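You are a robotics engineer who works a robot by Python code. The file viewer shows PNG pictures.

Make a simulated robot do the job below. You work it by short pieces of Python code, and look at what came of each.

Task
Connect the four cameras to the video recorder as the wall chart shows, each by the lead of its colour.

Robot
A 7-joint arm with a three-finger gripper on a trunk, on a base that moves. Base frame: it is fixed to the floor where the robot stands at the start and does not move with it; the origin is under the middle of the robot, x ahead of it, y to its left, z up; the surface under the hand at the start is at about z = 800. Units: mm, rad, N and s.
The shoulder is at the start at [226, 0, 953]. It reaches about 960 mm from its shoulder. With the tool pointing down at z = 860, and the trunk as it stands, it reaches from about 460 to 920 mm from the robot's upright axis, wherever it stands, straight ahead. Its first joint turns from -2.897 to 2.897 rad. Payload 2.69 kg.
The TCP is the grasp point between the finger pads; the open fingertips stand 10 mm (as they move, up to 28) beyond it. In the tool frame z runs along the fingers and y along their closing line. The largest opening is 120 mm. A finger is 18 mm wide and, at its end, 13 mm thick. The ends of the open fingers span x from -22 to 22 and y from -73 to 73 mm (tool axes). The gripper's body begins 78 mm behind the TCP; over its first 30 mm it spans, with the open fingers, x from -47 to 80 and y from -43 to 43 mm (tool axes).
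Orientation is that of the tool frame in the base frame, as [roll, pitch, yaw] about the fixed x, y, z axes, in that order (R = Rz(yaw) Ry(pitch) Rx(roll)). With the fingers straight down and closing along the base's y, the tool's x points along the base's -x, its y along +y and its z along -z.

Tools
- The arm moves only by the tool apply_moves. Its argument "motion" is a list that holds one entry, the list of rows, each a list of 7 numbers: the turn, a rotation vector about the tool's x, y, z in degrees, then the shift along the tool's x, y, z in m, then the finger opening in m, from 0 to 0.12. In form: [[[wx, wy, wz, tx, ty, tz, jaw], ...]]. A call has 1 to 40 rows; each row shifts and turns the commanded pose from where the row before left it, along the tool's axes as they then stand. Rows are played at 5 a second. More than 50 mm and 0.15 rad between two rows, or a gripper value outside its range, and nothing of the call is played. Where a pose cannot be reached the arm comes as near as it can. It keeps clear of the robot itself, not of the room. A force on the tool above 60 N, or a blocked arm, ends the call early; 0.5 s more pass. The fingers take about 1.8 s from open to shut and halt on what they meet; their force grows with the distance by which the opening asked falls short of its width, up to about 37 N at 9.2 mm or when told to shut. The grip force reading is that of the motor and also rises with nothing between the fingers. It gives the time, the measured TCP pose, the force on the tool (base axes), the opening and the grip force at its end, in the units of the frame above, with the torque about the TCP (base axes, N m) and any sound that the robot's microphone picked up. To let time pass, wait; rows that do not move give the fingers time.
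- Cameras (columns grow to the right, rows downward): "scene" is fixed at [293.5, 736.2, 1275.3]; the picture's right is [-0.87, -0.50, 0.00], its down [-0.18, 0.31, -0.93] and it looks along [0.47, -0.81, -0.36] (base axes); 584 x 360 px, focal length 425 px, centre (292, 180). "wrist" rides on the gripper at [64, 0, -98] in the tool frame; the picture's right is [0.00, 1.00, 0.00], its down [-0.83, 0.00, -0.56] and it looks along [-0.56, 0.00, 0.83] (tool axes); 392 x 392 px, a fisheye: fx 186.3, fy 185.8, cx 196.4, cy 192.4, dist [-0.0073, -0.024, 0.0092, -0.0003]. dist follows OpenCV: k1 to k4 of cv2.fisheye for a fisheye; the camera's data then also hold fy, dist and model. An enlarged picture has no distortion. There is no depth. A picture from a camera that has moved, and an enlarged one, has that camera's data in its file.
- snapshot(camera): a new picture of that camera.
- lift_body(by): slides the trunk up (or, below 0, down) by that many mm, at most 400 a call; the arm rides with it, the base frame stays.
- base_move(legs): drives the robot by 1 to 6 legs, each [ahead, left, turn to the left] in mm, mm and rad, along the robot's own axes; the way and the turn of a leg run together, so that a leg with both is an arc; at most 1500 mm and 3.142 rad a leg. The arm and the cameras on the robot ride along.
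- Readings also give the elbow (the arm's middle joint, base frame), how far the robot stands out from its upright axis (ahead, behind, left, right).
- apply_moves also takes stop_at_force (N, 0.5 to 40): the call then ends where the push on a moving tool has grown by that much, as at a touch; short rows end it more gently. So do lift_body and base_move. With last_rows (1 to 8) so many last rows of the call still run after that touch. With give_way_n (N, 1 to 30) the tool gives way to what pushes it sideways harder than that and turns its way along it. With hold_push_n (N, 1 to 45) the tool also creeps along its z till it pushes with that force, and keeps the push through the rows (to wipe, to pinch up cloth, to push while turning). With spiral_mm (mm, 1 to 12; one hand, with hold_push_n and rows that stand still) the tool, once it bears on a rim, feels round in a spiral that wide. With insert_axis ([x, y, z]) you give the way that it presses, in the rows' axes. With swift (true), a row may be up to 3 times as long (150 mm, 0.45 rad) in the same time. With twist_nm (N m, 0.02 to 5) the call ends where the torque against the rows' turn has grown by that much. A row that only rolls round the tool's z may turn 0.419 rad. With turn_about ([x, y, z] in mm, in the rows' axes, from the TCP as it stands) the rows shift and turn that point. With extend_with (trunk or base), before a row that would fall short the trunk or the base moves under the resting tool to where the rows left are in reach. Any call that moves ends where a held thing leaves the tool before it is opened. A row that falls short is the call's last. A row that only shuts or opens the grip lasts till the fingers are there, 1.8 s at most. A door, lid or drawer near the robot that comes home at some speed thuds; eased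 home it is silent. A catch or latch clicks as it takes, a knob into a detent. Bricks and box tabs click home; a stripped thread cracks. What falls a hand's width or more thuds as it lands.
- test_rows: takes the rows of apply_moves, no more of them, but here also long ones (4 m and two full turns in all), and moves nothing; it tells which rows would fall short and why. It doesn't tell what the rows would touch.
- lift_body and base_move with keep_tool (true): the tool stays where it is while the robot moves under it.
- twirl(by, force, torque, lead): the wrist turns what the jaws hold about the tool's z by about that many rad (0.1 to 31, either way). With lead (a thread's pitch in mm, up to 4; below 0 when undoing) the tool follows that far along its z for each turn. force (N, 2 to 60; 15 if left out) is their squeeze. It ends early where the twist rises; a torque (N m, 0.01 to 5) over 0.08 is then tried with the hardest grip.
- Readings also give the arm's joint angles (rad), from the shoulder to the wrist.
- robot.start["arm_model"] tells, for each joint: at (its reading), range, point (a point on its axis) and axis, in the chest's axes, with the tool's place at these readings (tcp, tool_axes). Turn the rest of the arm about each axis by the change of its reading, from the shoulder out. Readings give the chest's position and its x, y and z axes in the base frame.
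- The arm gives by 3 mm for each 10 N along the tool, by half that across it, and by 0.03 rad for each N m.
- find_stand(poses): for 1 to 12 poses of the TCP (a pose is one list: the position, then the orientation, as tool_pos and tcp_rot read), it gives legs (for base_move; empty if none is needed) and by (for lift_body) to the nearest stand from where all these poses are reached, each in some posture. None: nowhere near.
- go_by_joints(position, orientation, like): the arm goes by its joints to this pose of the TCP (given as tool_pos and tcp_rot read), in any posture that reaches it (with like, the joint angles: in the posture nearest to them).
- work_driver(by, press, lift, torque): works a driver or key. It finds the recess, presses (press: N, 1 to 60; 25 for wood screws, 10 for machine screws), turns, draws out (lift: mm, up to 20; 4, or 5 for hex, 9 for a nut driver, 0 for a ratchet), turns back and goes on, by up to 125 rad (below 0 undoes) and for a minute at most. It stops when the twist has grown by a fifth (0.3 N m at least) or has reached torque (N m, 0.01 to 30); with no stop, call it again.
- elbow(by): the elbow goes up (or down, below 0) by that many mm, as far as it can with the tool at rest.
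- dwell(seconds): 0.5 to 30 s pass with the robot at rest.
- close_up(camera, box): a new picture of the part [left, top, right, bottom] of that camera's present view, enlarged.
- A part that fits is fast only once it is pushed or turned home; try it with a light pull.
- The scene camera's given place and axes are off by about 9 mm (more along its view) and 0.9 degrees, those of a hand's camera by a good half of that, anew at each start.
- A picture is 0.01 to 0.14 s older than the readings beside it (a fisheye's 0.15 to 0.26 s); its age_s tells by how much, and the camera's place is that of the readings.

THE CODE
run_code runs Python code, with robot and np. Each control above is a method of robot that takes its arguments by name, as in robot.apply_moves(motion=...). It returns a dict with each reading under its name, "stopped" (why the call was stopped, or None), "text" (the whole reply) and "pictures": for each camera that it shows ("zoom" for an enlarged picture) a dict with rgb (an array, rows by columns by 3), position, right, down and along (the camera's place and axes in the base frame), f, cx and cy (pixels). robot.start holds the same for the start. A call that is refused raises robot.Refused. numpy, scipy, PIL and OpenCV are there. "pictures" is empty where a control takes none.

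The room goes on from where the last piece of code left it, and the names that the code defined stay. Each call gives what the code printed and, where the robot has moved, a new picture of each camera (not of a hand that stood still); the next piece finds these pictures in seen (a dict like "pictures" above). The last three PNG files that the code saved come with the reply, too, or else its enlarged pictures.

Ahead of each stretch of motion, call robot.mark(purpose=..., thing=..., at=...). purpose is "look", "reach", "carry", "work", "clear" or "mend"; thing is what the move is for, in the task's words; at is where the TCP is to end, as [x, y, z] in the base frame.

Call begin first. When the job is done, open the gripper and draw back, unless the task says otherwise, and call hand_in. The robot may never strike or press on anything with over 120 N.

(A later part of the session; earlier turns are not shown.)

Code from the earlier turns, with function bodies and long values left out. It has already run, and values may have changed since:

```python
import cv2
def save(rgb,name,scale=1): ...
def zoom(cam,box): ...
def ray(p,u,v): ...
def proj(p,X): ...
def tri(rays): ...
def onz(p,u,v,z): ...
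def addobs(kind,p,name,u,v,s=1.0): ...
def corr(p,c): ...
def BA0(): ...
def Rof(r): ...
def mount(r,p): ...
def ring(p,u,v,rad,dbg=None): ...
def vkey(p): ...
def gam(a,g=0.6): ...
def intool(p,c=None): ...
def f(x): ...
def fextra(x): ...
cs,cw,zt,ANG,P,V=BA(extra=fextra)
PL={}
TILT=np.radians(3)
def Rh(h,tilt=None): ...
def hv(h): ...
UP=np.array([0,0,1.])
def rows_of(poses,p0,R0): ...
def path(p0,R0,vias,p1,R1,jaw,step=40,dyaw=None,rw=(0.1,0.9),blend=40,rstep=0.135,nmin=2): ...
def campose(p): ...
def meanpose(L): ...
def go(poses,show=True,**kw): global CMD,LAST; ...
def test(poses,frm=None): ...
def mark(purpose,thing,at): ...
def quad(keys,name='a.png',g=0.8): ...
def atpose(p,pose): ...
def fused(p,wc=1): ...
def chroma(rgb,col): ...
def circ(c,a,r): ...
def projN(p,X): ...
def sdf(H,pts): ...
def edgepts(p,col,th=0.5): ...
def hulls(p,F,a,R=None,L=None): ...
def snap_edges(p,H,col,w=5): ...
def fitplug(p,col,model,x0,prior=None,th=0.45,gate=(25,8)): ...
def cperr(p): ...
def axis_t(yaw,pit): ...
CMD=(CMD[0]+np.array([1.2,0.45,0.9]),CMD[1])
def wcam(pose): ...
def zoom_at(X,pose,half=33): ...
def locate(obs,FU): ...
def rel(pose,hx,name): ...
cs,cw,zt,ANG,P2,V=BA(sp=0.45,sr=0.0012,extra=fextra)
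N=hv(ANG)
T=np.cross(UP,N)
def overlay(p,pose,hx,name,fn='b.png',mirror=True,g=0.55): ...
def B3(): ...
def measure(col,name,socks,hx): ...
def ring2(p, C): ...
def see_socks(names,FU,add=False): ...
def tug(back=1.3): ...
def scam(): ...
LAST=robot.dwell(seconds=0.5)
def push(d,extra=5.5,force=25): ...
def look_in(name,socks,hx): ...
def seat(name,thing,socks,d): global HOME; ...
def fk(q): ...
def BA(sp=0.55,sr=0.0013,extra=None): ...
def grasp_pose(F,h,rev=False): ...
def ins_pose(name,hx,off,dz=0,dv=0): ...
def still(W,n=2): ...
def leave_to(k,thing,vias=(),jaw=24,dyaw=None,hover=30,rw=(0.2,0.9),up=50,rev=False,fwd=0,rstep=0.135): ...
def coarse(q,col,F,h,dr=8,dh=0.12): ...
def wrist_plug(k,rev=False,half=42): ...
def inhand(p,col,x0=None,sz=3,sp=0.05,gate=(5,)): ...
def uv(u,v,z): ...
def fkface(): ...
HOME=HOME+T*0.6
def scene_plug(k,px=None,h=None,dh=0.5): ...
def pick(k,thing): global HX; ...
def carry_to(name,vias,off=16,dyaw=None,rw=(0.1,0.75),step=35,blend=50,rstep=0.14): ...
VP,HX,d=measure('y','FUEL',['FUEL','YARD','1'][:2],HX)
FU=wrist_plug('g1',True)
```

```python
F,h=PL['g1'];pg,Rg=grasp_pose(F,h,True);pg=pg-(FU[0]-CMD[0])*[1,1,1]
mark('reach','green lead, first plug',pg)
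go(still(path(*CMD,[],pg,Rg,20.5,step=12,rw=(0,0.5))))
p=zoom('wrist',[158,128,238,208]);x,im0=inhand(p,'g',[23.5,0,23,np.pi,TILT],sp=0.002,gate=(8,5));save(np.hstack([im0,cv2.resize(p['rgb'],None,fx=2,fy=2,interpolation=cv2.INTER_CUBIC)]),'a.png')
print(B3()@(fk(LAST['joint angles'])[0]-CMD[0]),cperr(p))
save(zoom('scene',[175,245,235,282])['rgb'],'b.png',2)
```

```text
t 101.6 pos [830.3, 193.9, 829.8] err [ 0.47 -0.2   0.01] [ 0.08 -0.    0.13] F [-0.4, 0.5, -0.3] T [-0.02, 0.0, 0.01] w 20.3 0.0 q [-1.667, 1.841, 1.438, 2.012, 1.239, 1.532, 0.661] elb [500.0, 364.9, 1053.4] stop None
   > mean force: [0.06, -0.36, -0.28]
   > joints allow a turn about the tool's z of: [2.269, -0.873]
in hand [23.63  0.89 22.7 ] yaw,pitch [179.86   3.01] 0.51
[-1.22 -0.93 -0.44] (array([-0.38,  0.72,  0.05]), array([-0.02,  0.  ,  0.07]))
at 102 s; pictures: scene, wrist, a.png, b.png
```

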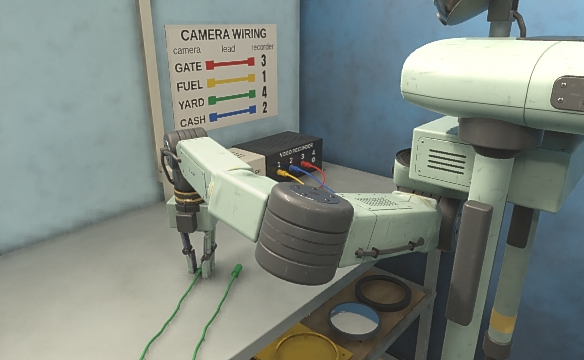

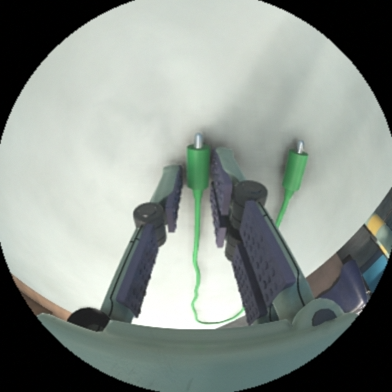

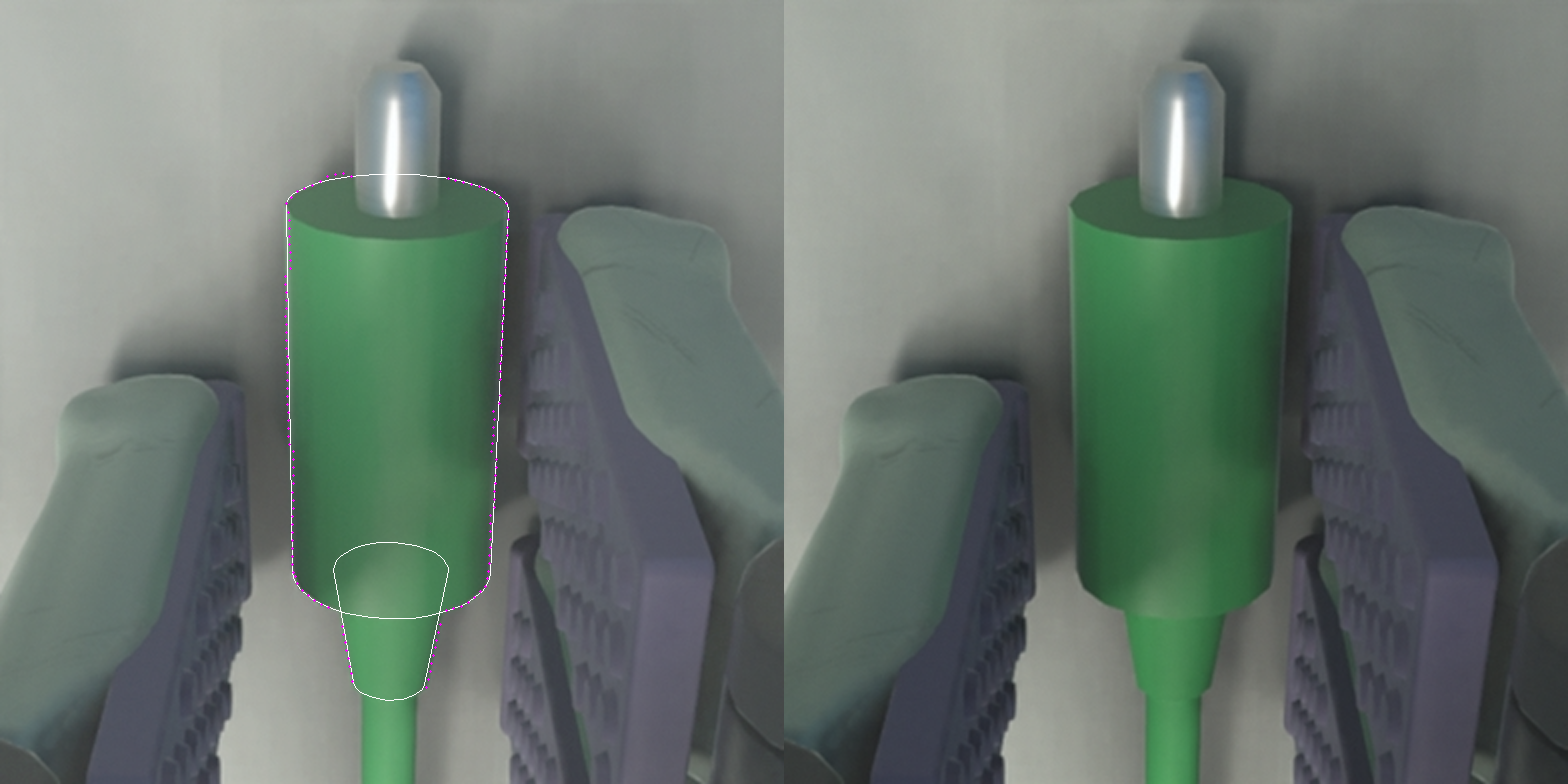

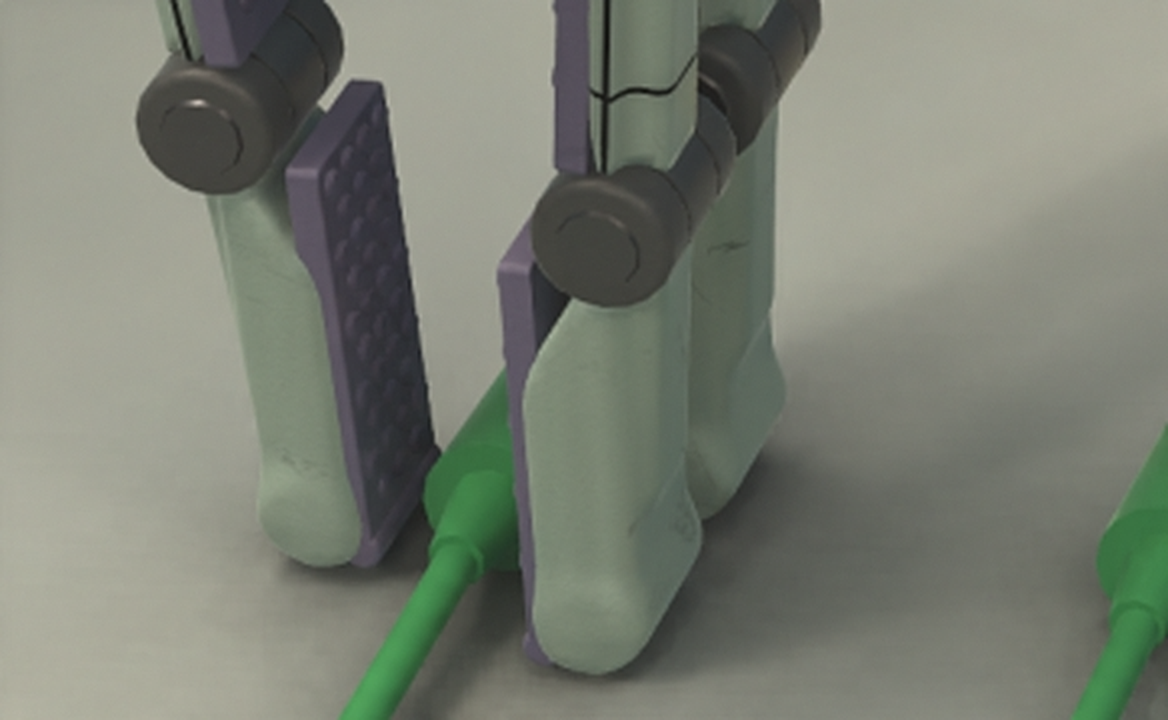

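```python
go([(CMD[0],CMD[1],0)])
p=zoom('wrist',[158,128,238,208]);x1,im0=inhand(p,'g',[23.6,0,22.8,np.pi,TILT],sp=0.002)
HX,im0=inhand(p,'g',[23.6,0,22.7,np.pi,TILT],sp=0.002,sz=0.02)
def plugged_obs(name,col,FU):
    p=atpose(zoom_at(P[name]-N*18,FU,45),FU);q=corr(p,cw)
    x,e,im=fitplug(q,col,lambda x:(P[name]+x,N),[0,0,0.],gate=(8,5));print(name,'plug seen off by',B3()@x,round(e,2));return B3()@x,im
if 13<LAST['gripper_width']<15.5 and abs(HX[0]-23.6)<1:
    HX[3]=np.pi+(HX[3]-np.pi)*0.5
    pp,Rp=ins_pose('YARD',HX,77,dz=0.6,dv=0.6)
    mark('carry','green lead to camera socket YARD',ins_pose('YARD',HX,0)[0])
    W=path(*CMD,[CMD[0]+UP*45+hv(PL['g1'][1])*15,uv(855,230,890),uv(850,50,885)],pp,Rp,0,step=32,rw=(0.15,0.85),blend=50);print(len(W))
    go(still(W))
    p=zoom('wrist',[158,128,238,208]);HX,im=inhand(p,'g',HX,sp=0.002,sz=0.02);save(im,'a.png')
    FU=fused(p,2);ob=see_socks(['YARD'],FU);ob=[(k,p_,c,0.001) for k,p_,c,e in ob];VP=locate(ob,FU);d=rel(VP,HX,'YARD');print('vis-cmd',B3()@(VP[0]-CMD[0]))
    a,i1=plugged_obs('FUEL','y',VP);b,i2=plugged_obs('CASH','b',VP);save(np.hstack([i1,i2]),'b.png')
```

```text
t 102.6 pos [830.4, 193.9, 829.6] err [ 0.57 -0.2  -0.19] [ 0.08 -0.    0.13] F [-0.6, -0.6, 0.8] T [0.0, 0.03, 0.0] w 14.8 36.8 q [-1.667, 1.841, 1.438, 2.012, 1.239, 1.531, 0.661] elb [500.0, 364.9, 1053.4] stop None
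   > mean force: [-0.08, 0.0, 0.28]
   > joints allow a turn about the tool's z of: [2.269, -0.873]
in hand [23.36 -0.11 22.23] yaw,pitch [180.36   3.11] 0.62
in hand [23.3  -0.09 22.7 ] yaw,pitch [180.32   4.14] 0.54
16
t 106.3 pos [886.0, -128.9, 867.3] err [ 0.14 -0.05  0.5 ] [-0.27  0.01 -0.14] F [-0.9, 0.9, -0.5] T [0.01, 0.0, 0.01] w 14.8 36.4 q [-0.852, 1.911, 1.424, 1.876, 1.265, 1.562, -1.042] elb [720.2, 203.9, 1077.3] stop None
   > mean force: [0.39, 0.18, -0.37]
   > joints allow a turn about the tool's z of: [4.014, -1.92]
in hand [23.32  0.   22.7 ] yaw,pitch [180.31   4.16] 0.36
YARD [-5.94 12.96] 0.969 0.017 | 
pose corr [ 1.15 -1.25  0.51] [-0.   -0.01 -0.01] cost 1.6
face rel [-75.61  -0.84   1.51] tip rel [-67.61  -0.84   1.52] axis deg [0.03 0.06]
vis-cmd [ 1.33 -1.26  0.87]
FUEL plug seen off by [ 0.28 -0.04  1.66] 0.42
CASH plug seen off by [-0.    0.11  2.29] 0.4
at 106 s; pictures: scene, wrist, a.png, b.png
```

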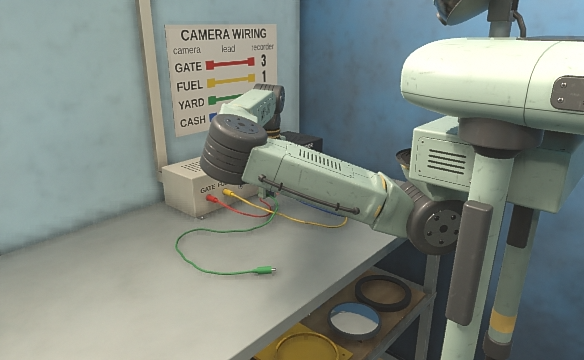

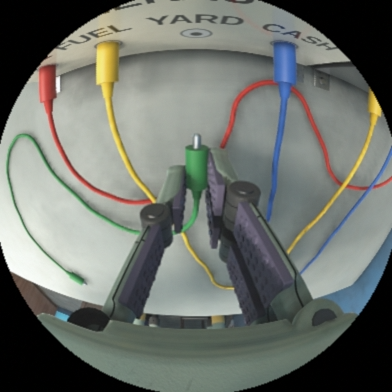

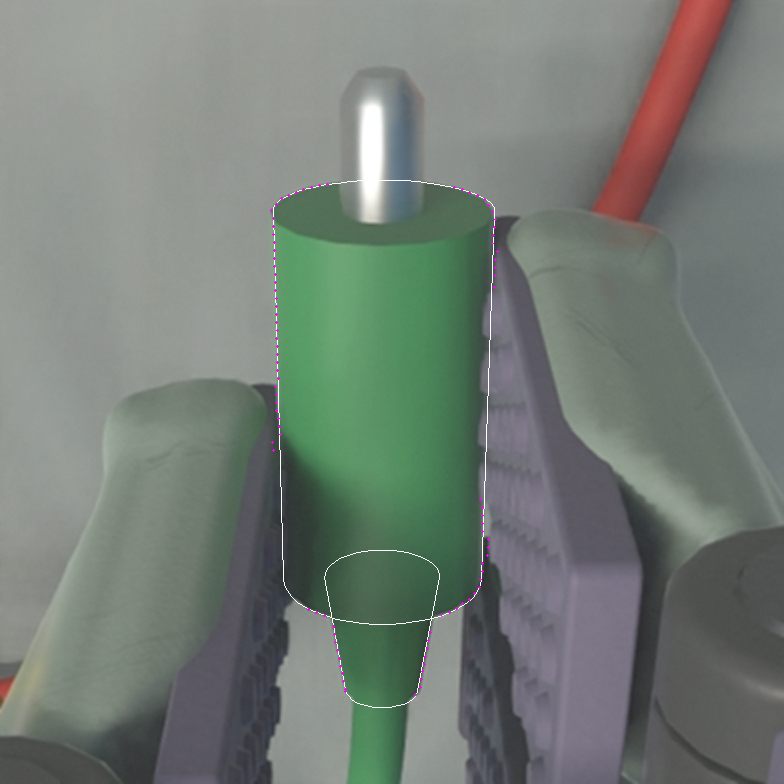

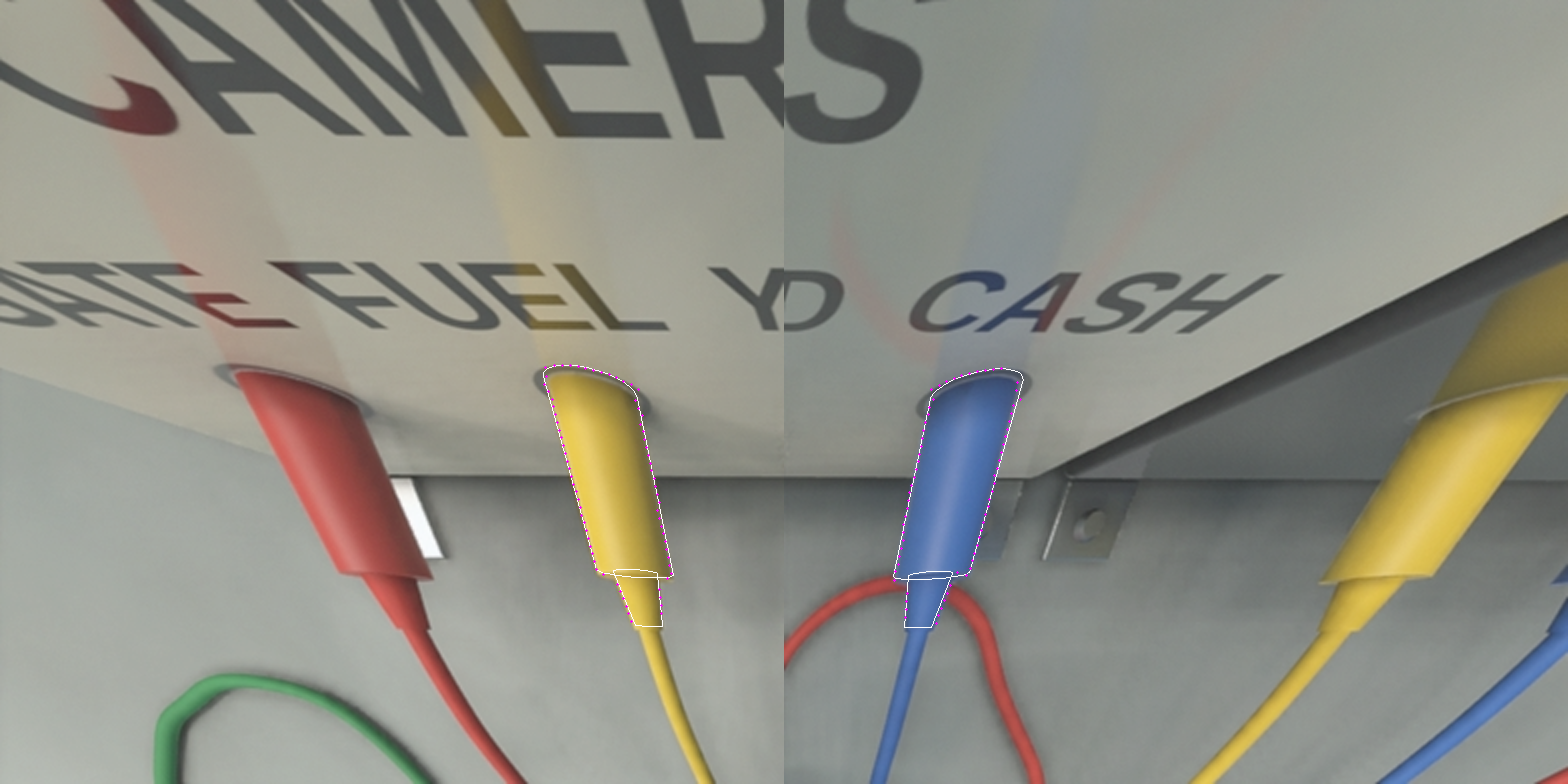

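```python
d0=np.array([-75.0,-0.8,-0.15]);K0=fkface()
p1=CMD[0]+B3().T@(np.array([-15,0,0])-d0)
go(still(path(*CMD,[],p1,CMD[1],0,step=18),1))
d=d0+fkface()-K0;print(d)
if abs(d[1])<1.3 and abs(d[2])<1.5:
    d[1:]*=0.5
    mark('work','green lead into camera socket YARD',CMD[0]-B3().T@d)
    HOME,r=push(d,force=22);e=d0+fkface()-K0;print(e,B3()@LAST['wrist_force'])
    if 'snap' in r['text'] and not r['stopped'] and abs(e[0])<1.5:
        tug(2.0);print(d0+fkface()-K0,B3()@LAST['wrist_force'])
save(zoom('scene',[160,180,340,291])['rgb'],'b.png',2)
```

```text
t 107.7 pos [945.0, -140.0, 866.7] err [ 0.11 -0.43 -0.25] [-0.27  0.01 -0.14] F [0.2, -0.6, 0.7] T [0.0, 0.02, 0.0] w 14.8 36.7 q [-0.742, 1.894, 1.485, 1.653, 1.299, 1.58, -0.92] elb [740.9, 172.6, 1070.7] stop None
   > joints allow a turn about the tool's z of: [3.84, -2.094]
[-14.72   0.7   -0.71]
t 109.7 pos [961.7, -144.3, 867.0] err [-2.97 -0.5  -0.31] [-0.06  1.02 -0.43] F [-14.1, 1.5, -1.8] T [0.09, 0.34, -0.07] w 14.8 36.7 q [-0.7, 1.887, 1.503, 1.571, 1.295, 1.597, -0.874] elb [750.3, 159.1, 1067.6] stop None
   > joints allow a turn about the tool's z of: [3.84, -2.094]
   > heard: snap
[ 1.09 -0.31 -1.18] [-14.13  -1.23  -1.8 ]
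t 110.8 pos [961.2, -144.3, 866.5] err [ 3.89 -1.94 -0.81] [-0.1  -0.03 -0.07] F [5.2, -4.1, -2.6] T [-0.04, -0.06, -0.12] w 14.8 37.2 q [-0.712, 1.89, 1.499, 1.595, 1.307, 1.581, -0.892] elb [746.1, 162.7, 1068.6] stop None
   > mean force: [5.34, -3.83, -2.33]
   > joints allow a turn about the tool's z of: [3.84, -2.094]
pull [ 5.98 -2.73 -2.33]
[ 2.06  0.8  -1.4 ] [ 5.89 -3.03 -2.6 ]
at 111 s; pictures: scene, wrist, b.png
```

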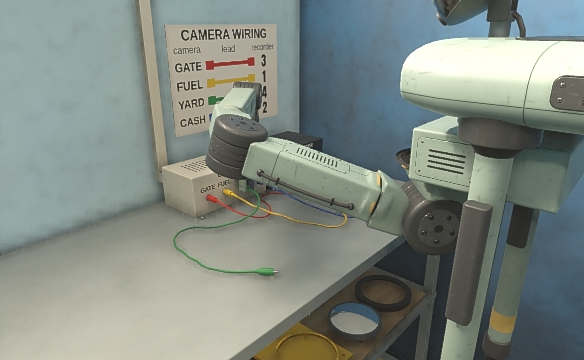

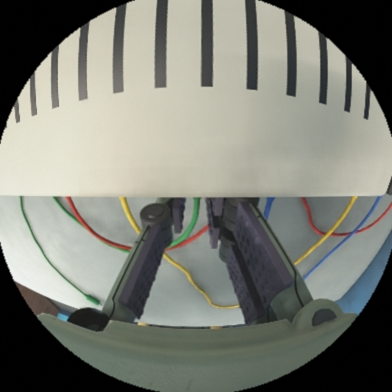

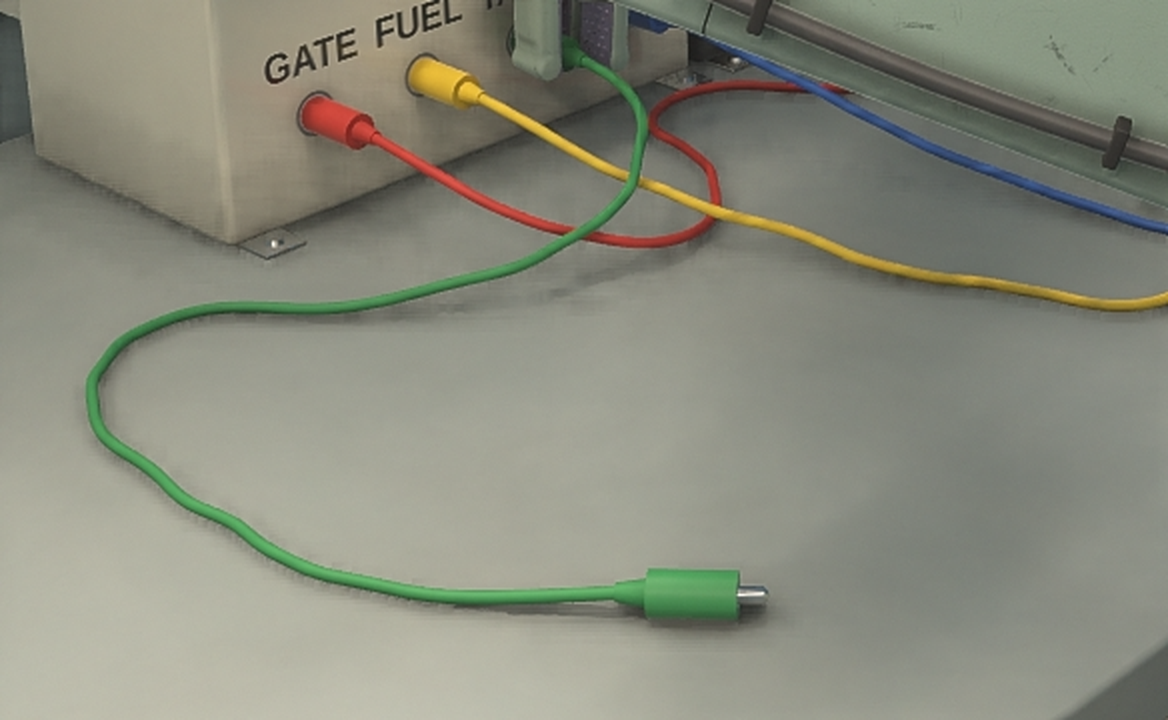

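```python
save(scene_plug('g2',(266.5,271.5),h=np.radians(-150),dh=0.3),'b.png')
pg,Rg=grasp_pose(*PL['g2'],True);print(B3()@pg)
W=path(*CMD,[HOME+UP*50-N*25,pg+UP*70],pg,Rg,24,rw=(0.2,0.9))
pp,Rp=ins_pose('4',np.array([23.6,0,23,np.pi,TILT]),-5)
W2=path(pg,Rg,[pg+UP*50,uv(770,-230,890),pp-N*120],pp,Rp,0)
t=robot.test_rows(motion=[rows_of((W+W2)[::2]+W2[-1:],*CMD)])['text'];print(t)
if t.startswith('every') and abs(np.degrees(PL['g2'][1])+150)<15:
    leave_to('g2','green lead, second plug',rev=True,rw=(0.17,0.97),rstep=0.148)
    FU=wrist_plug('g2',True)
```

```text
g2 [699.75 125.27] -151.96542560849622 0.3943555926336302 was [770.79 144.59 808.5 ] -70.1
[681.87 272.76 830.24]
every row is in reach
t 117.1 pos [721.7, 137.0, 860.0] err [ 0.17  0.14 -0.24] [-0.2  -0.06  0.26] F [-0.4, 0.3, 0.7] T [0.0, -0.03, 0.05] w 24.6 0.1 q [-1.778, 1.77, 1.201, 2.323, 1.117, 1.705, 1.847] elb [461.5, 373.4, 1036.4] stop None
   > mean force: [-0.36, 0.27, -0.12]
   > joints allow a turn about the tool's z of: [1.222, -0.873]
g2 [699.72 125.34] -152.4155530582552 0.48 free z 807.5 was [699.75 125.27 808.5 ] -151.96542560849622 fu-cmd [ 0.02  0.05 -0.04]
at 117 s; pictures: scene, wrist, b.png, a.png
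```

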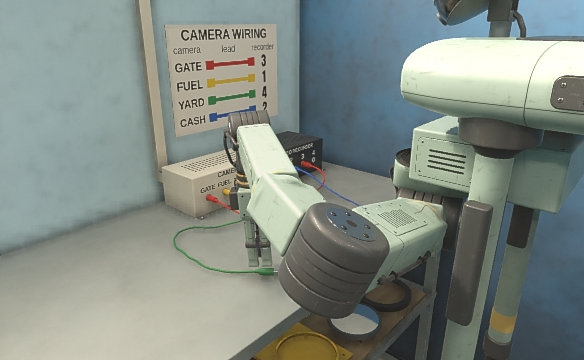

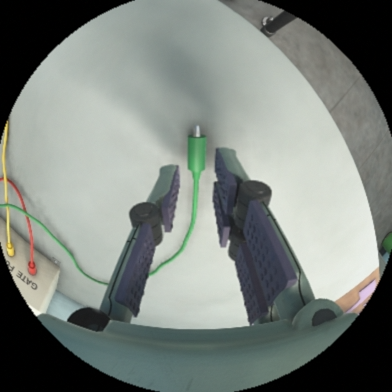

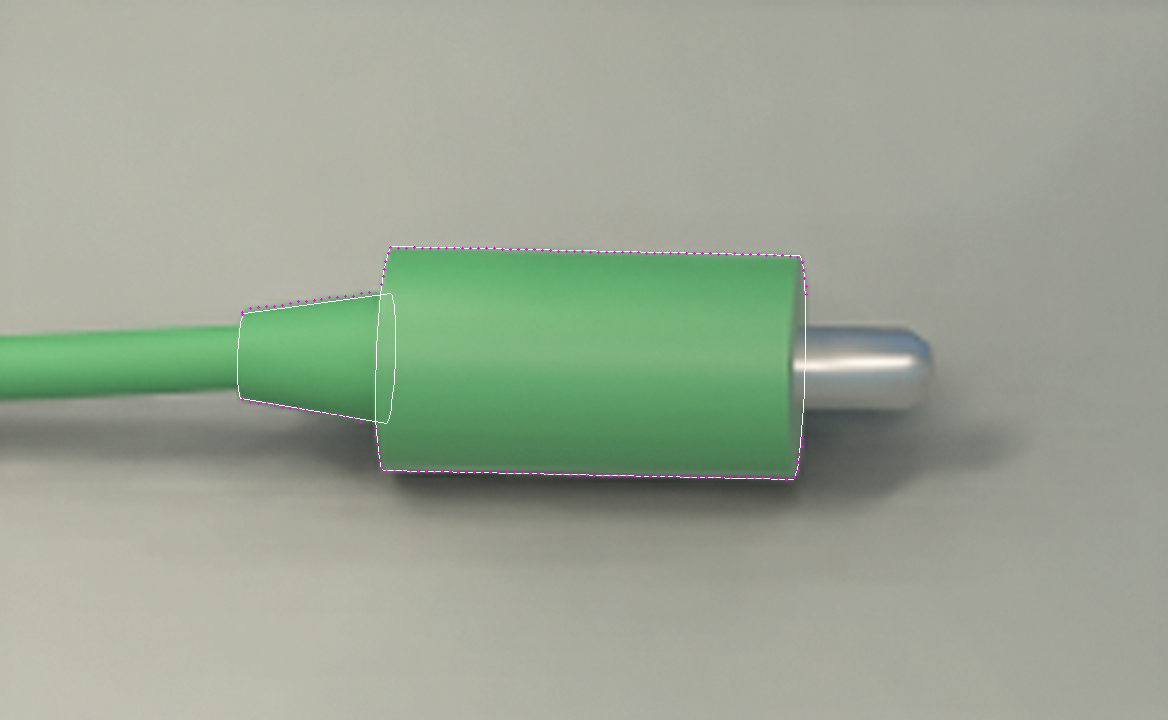

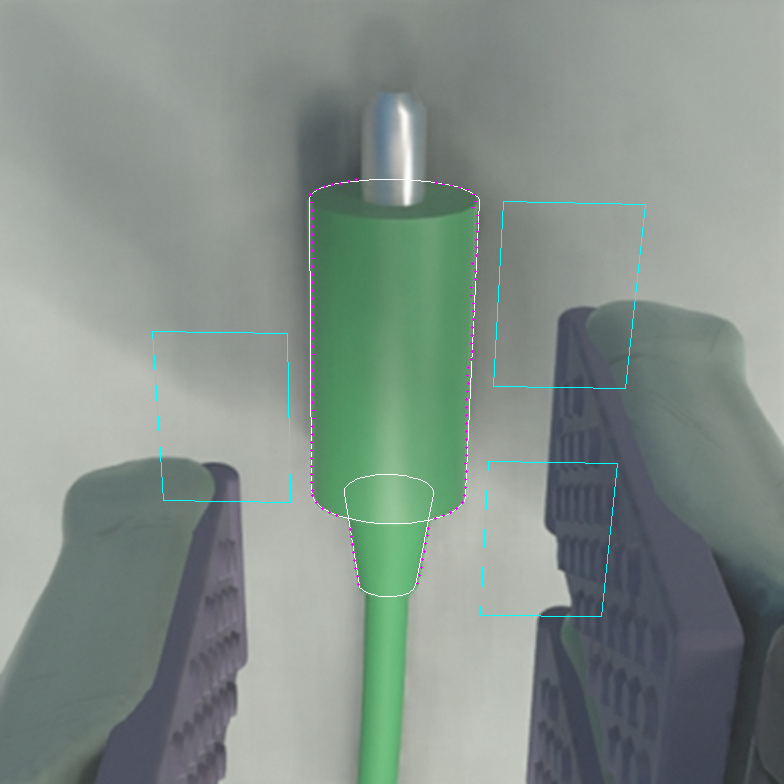

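```python
F,h=PL['g2'];pg,Rg=grasp_pose(F,h,True);pg=pg-(FU[0]-CMD[0])-UP*0.3
mark('reach','green lead, second plug',pg)
go(still(path(*CMD,[],pg,Rg,20.5,step=12,rw=(0,0.5))))
p=zoom('wrist',[158,128,238,208]);x,im0=inhand(p,'g',[23.5,0,23,np.pi,TILT],sp=0.002,gate=(8,5))
save(im0,'a.png')
if abs(x[2]-23)<1.5 and abs(x[0]-23.5)<2.5:
    dx=np.array([x[0]-23.6,x[1],0])
    if abs(dx[0])>0.6 or abs(dx[1])>1.2:
        p1=CMD[0]+CMD[1]@dx;go([(p1,CMD[1],20.5),(p1,CMD[1],20.5),(p1,CMD[1],0)])
    else: go([(CMD[0],CMD[1],0)])
    p=zoom('wrist',[158,128,238,208]);x1,im=inhand(p,'g',[23.6,0,22.8,np.pi,TILT],sp=0.002);save(np.hstack([im0,im]),'a.png')
```

```text
t 118.4 pos [721.3, 136.7, 830.5] err [-0.26 -0.01  0.52] [-0.15 -0.04  0.19] F [-0.1, -0.2, 0.6] T [0.03, -0.02, 0.0] w 20.5 0.1 q [-1.78, 1.733, 1.272, 2.36, 1.19, 1.674, 1.845] elb [459.5, 376.9, 1022.8] stop None
   > mean force: [-0.09, 0.34, -0.22]
   > joints allow a turn about the tool's z of: [1.222, -1.222]
in hand [22.96 -0.07 23.32] yaw,pitch [180.24   3.01] 0.26
t 119.5 pos [721.6, 138.1, 828.5] err [-0.57  1.15 -1.45] [-0.15 -0.04  0.19] F [-0.3, -0.2, 0.7] T [0.02, -0.05, -0.06] w 15.1 30.7 q [-1.78, 1.733, 1.274, 2.356, 1.192, 1.674, 1.847] elb [459.9, 380.1, 1024.1] stop None
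   > mean force: [0.44, -0.02, 0.18]
   > joints allow a turn about the tool's z of: [1.222, -1.222]
in hand [24.17 -0.22 22.64] yaw,pitch [180.71   3.02] 0.27
at 120 s; pictures: scene, wrist, a.png
```

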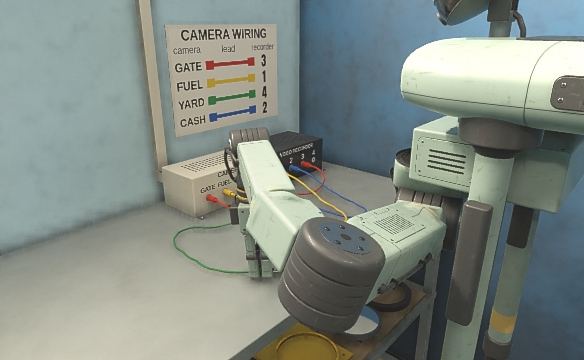

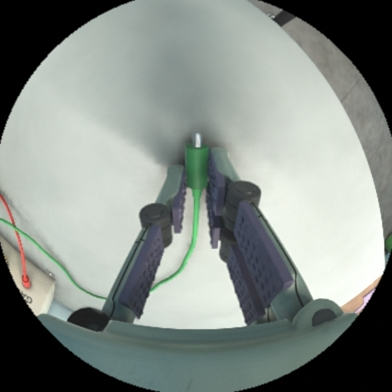

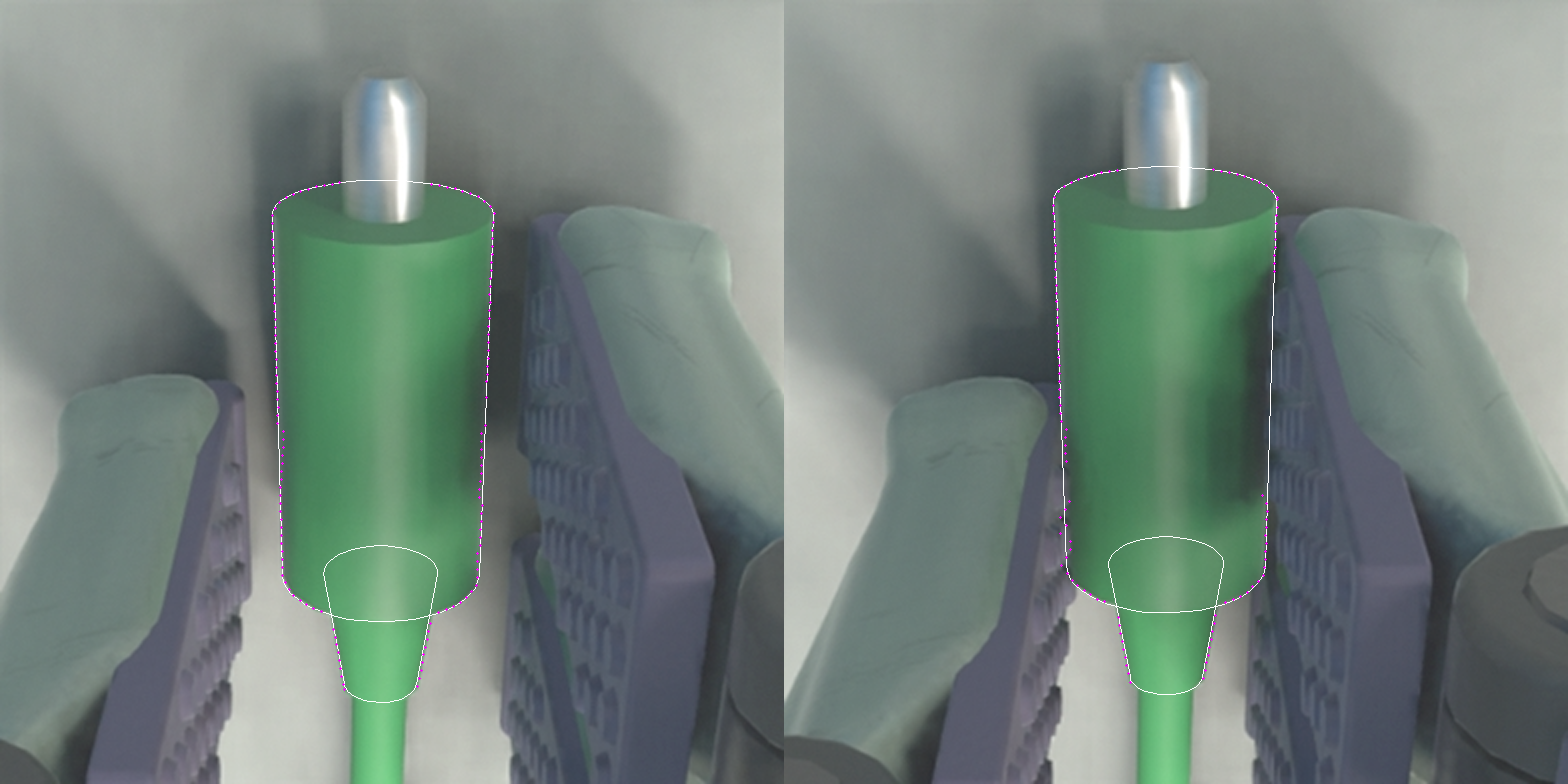

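```python
HX=np.array([24.1,-0.15,22.9,np.pi+np.radians(0.4),np.radians(3.3)])
pp,Rp=ins_pose('4',HX,77,dz=0.4,dv=0.7)
mark('carry','green lead to recorder socket 4',ins_pose('4',HX,0)[0])
W=path(*CMD,[CMD[0]+UP*55-T*20+N*5,uv(765,-40,900),uv(790,-275,880)],pp,Rp,0,step=34,rw=(0.06,0.9),blend=90);print(len(W))
go(still(W))
p=zoom('wrist',[158,128,238,208]);HX,im=inhand(p,'g',HX,sp=0.002,sz=0.02);save(im,'a.png')
FU=fused(p,2);ob=see_socks(['4'],FU);ob=[(k,p_,c,0.001) for k,p_,c,e in ob];VP=locate(ob,FU);d=rel(VP,HX,'4');print('vis-cmd',B3()@(VP[0]-CMD[0]))
a,i1=plugged_obs('3','r',VP);b,i2=plugged_obs('2','b',VP);save(np.hstack([i1,i2]),'b.png')
```

```text
27
t 125.4 pos [823.6, -448.8, 867.5] err [0.89 0.43 0.39] [-0.03  0.04 -0.06] F [-0.3, 0.2, -0.1] T [-0.02, 0.01, -0.01] w 15.1 36.8 q [0.044, 1.873, 1.566, 1.283, 1.337, 1.646, -1.323] elb [759.1, -89.4, 1061.2] stop None
   > mean force: [-0.03, -0.33, -0.43]
   > joints allow a turn about the tool's z of: [4.189, -1.745]
in hand [23.95 -0.11 22.9 ] yaw,pitch [180.63   3.44] 0.29
4 [-0.02 13.13] 0.96 0.018 | 
pose corr [ 1.36 -0.25  0.5 ] [-0.   -0.01  0.  ] cost 1.09
face rel [-75.55   0.85   1.18] tip rel [-67.55   0.88   1.16] axis deg [ 0.2  -0.11]
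vis-cmd [1.59 0.2  0.77]
3 plug seen off by [-0.15  0.55 -0.1 ] 0.25
2 plug seen off by [0.02 0.25 1.26] 0.34
at 125 s; pictures: scene, wrist, a.png, b.png
```

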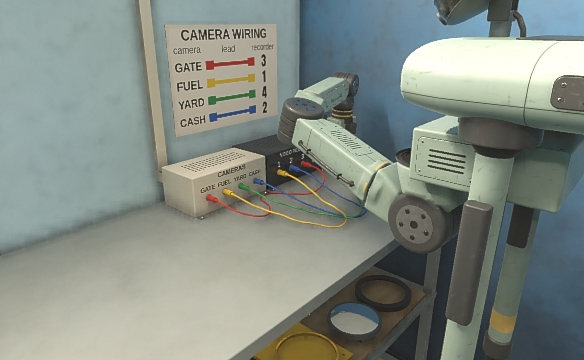

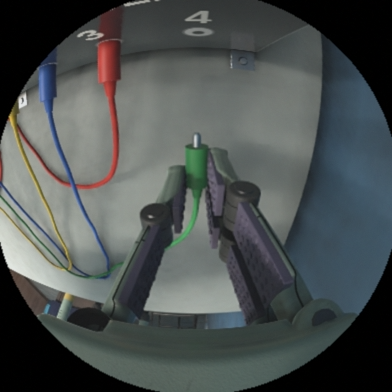

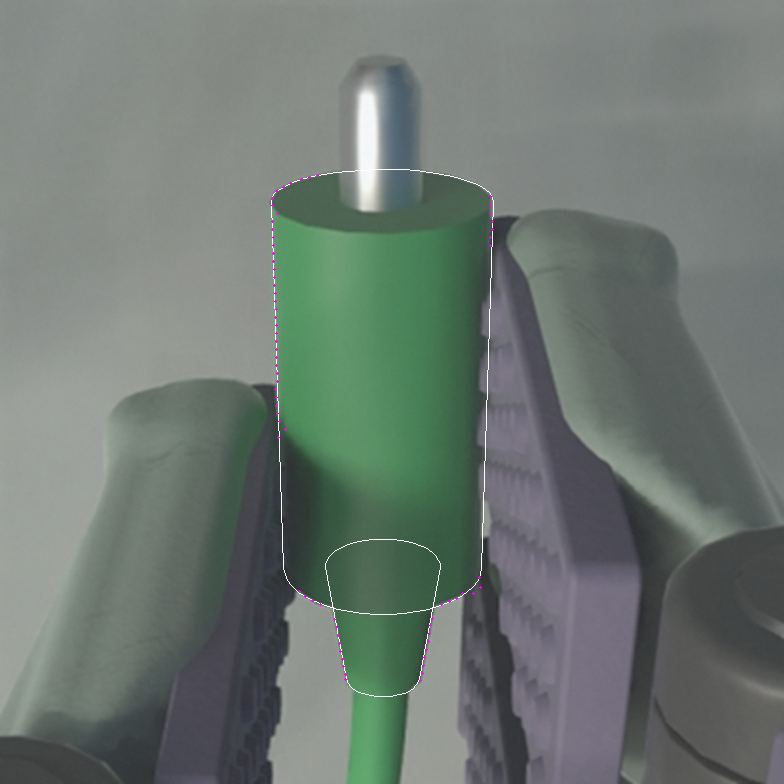

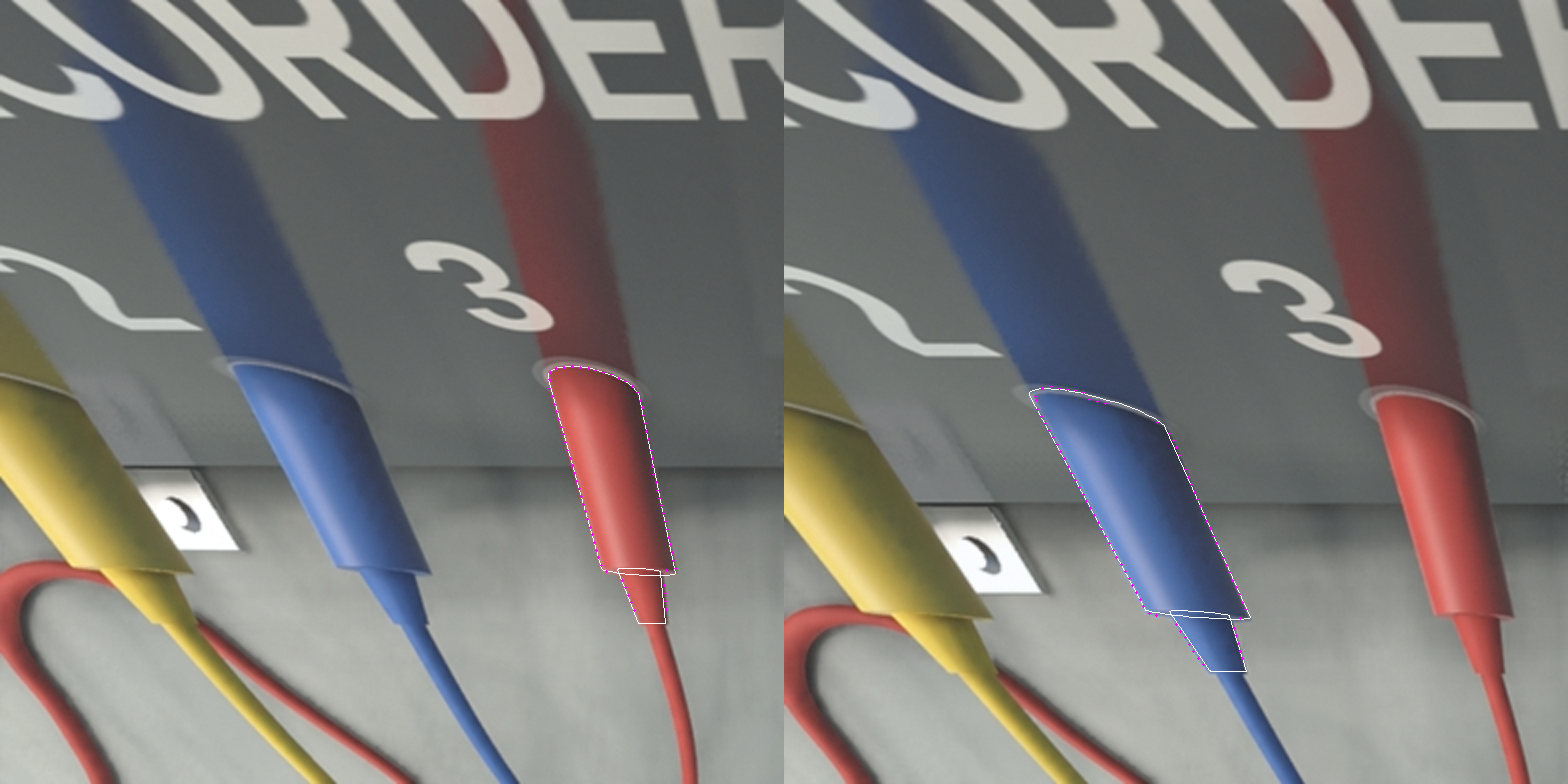

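```python
d0=np.array([-75.0,0.9,0.1]);K0=fkface()
p1=CMD[0]+B3().T@(np.array([-15,0,0])-d0)
go(still(path(*CMD,[],p1,CMD[1],0,step=18),1))
d=d0+fkface()-K0;print(d)
if abs(d[1])<1.3 and abs(d[2])<1.5:
    d[1:]*=0.4
    mark('work','green lead into recorder socket 4',CMD[0]-B3().T@d)
    HOME,r=push(d,force=22);e=d0+fkface()-K0;print(e,B3()@LAST['wrist_force'])
    if 'snap' in r['text'] and not r['stopped'] and abs(e[0])<1.5:
        tug(1.8);print(d0+fkface()-K0,B3()@LAST['wrist_force'])
```

```text
t 126.8 pos [881.4, -461.3, 869.7] err [-0.02  0.33  2.69] [-0.    0.15 -0.17] F [0.1, 0.2, 0.4] T [0.01, 0.0, 0.05] w 15.1 36.4 q [0.138, 1.848, 1.604, 0.998, 1.37, 1.669, -1.127] elb [750.6, -120.3, 1055.3] stop None
   > joints allow a turn about the tool's z of: [4.014, -1.92]
[-15.34  -1.14   0.6 ]
t 128.8 pos [897.9, -463.5, 867.9] err [-4.06  1.68  1.13] [ 0.45  0.88 -0.04] F [-13.1, 8.2, -2.1] T [0.22, 0.31, 0.12] w 15.0 37.1 q [0.185, 1.836, 1.618, 0.874, 1.374, 1.689, -1.051] elb [748.0, -131.8, 1045.0] stop None
   > joints allow a turn about the tool's z of: [4.014, -1.92]
   > heard: snap
[ 0.18 -0.96  0.89] [-14.43   5.53  -2.1 ]
t 129.9 pos [897.6, -463.4, 867.4] err [2.8  0.38 0.63] [0.16 0.06 0.13] F [2.2, 1.3, -2.0] T [0.08, 0.02, 0.05] w 15.0 36.5 q [0.169, 1.84, 1.616, 0.911, 1.381, 1.674, -1.073] elb [749.2, -132.4, 1047.3] stop None
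   > mean force: [2.37, 1.56, -2.11]
   > joints allow a turn about the tool's z of: [4.014, -1.92]
pull [ 2.03  1.99 -2.11]
[ 0.92 -1.04  0.56] [ 1.91  1.7  -2.  ]
at 130 s; pictures: scene, wrist
```

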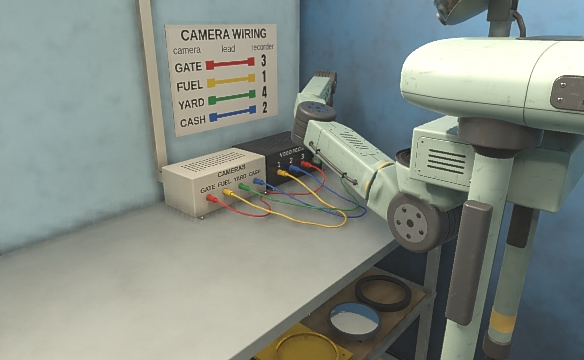

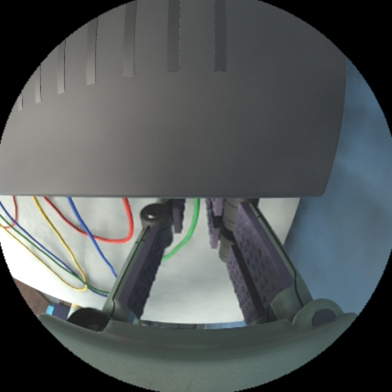

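```python
pe=uv(825,-250,1000)
mark('clear','green lead',pe)
go([(CMD[0],CMD[1],26)],show=False)
W=path(*CMD,[HOME+UP*55-N*25],pe,CMD[1],26,step=32,blend=35)
W=[(p_,R_,26 if p_[2]<915 else 90) for p_,R_,j in W]
go(still(W))
quad([zoom_at(P[k]-N*12,CMD,22)['rgb'] for k in ['1','2','3','4']],'a.png')
save(zoom('scene',[195,165,275,214])['rgb'],'b.png',2)
save(zoom('scene',[160,120,390,262])['rgb'],'c.png',2)
```

```text
t 133.2 pos [762.3, -403.1, 1000.4] err [0.59 0.54 0.4 ] [ 0.02 -0.09  0.06] F [-0.1, 0.6, 0.6] T [0.05, -0.01, 0.0] w 90.2 0.0 q [-0.049, 2.077, 1.391, 1.388, 1.152, 1.806, -1.419] elb [741.1, -55.1, 1133.9] stop None
   > mean force: [0.53, 0.1, 0.27]
   > joints allow a turn about the tool's z of: [4.363, -1.571]
at 133 s; pictures: scene, wrist, a.png, b.png, c.png
```

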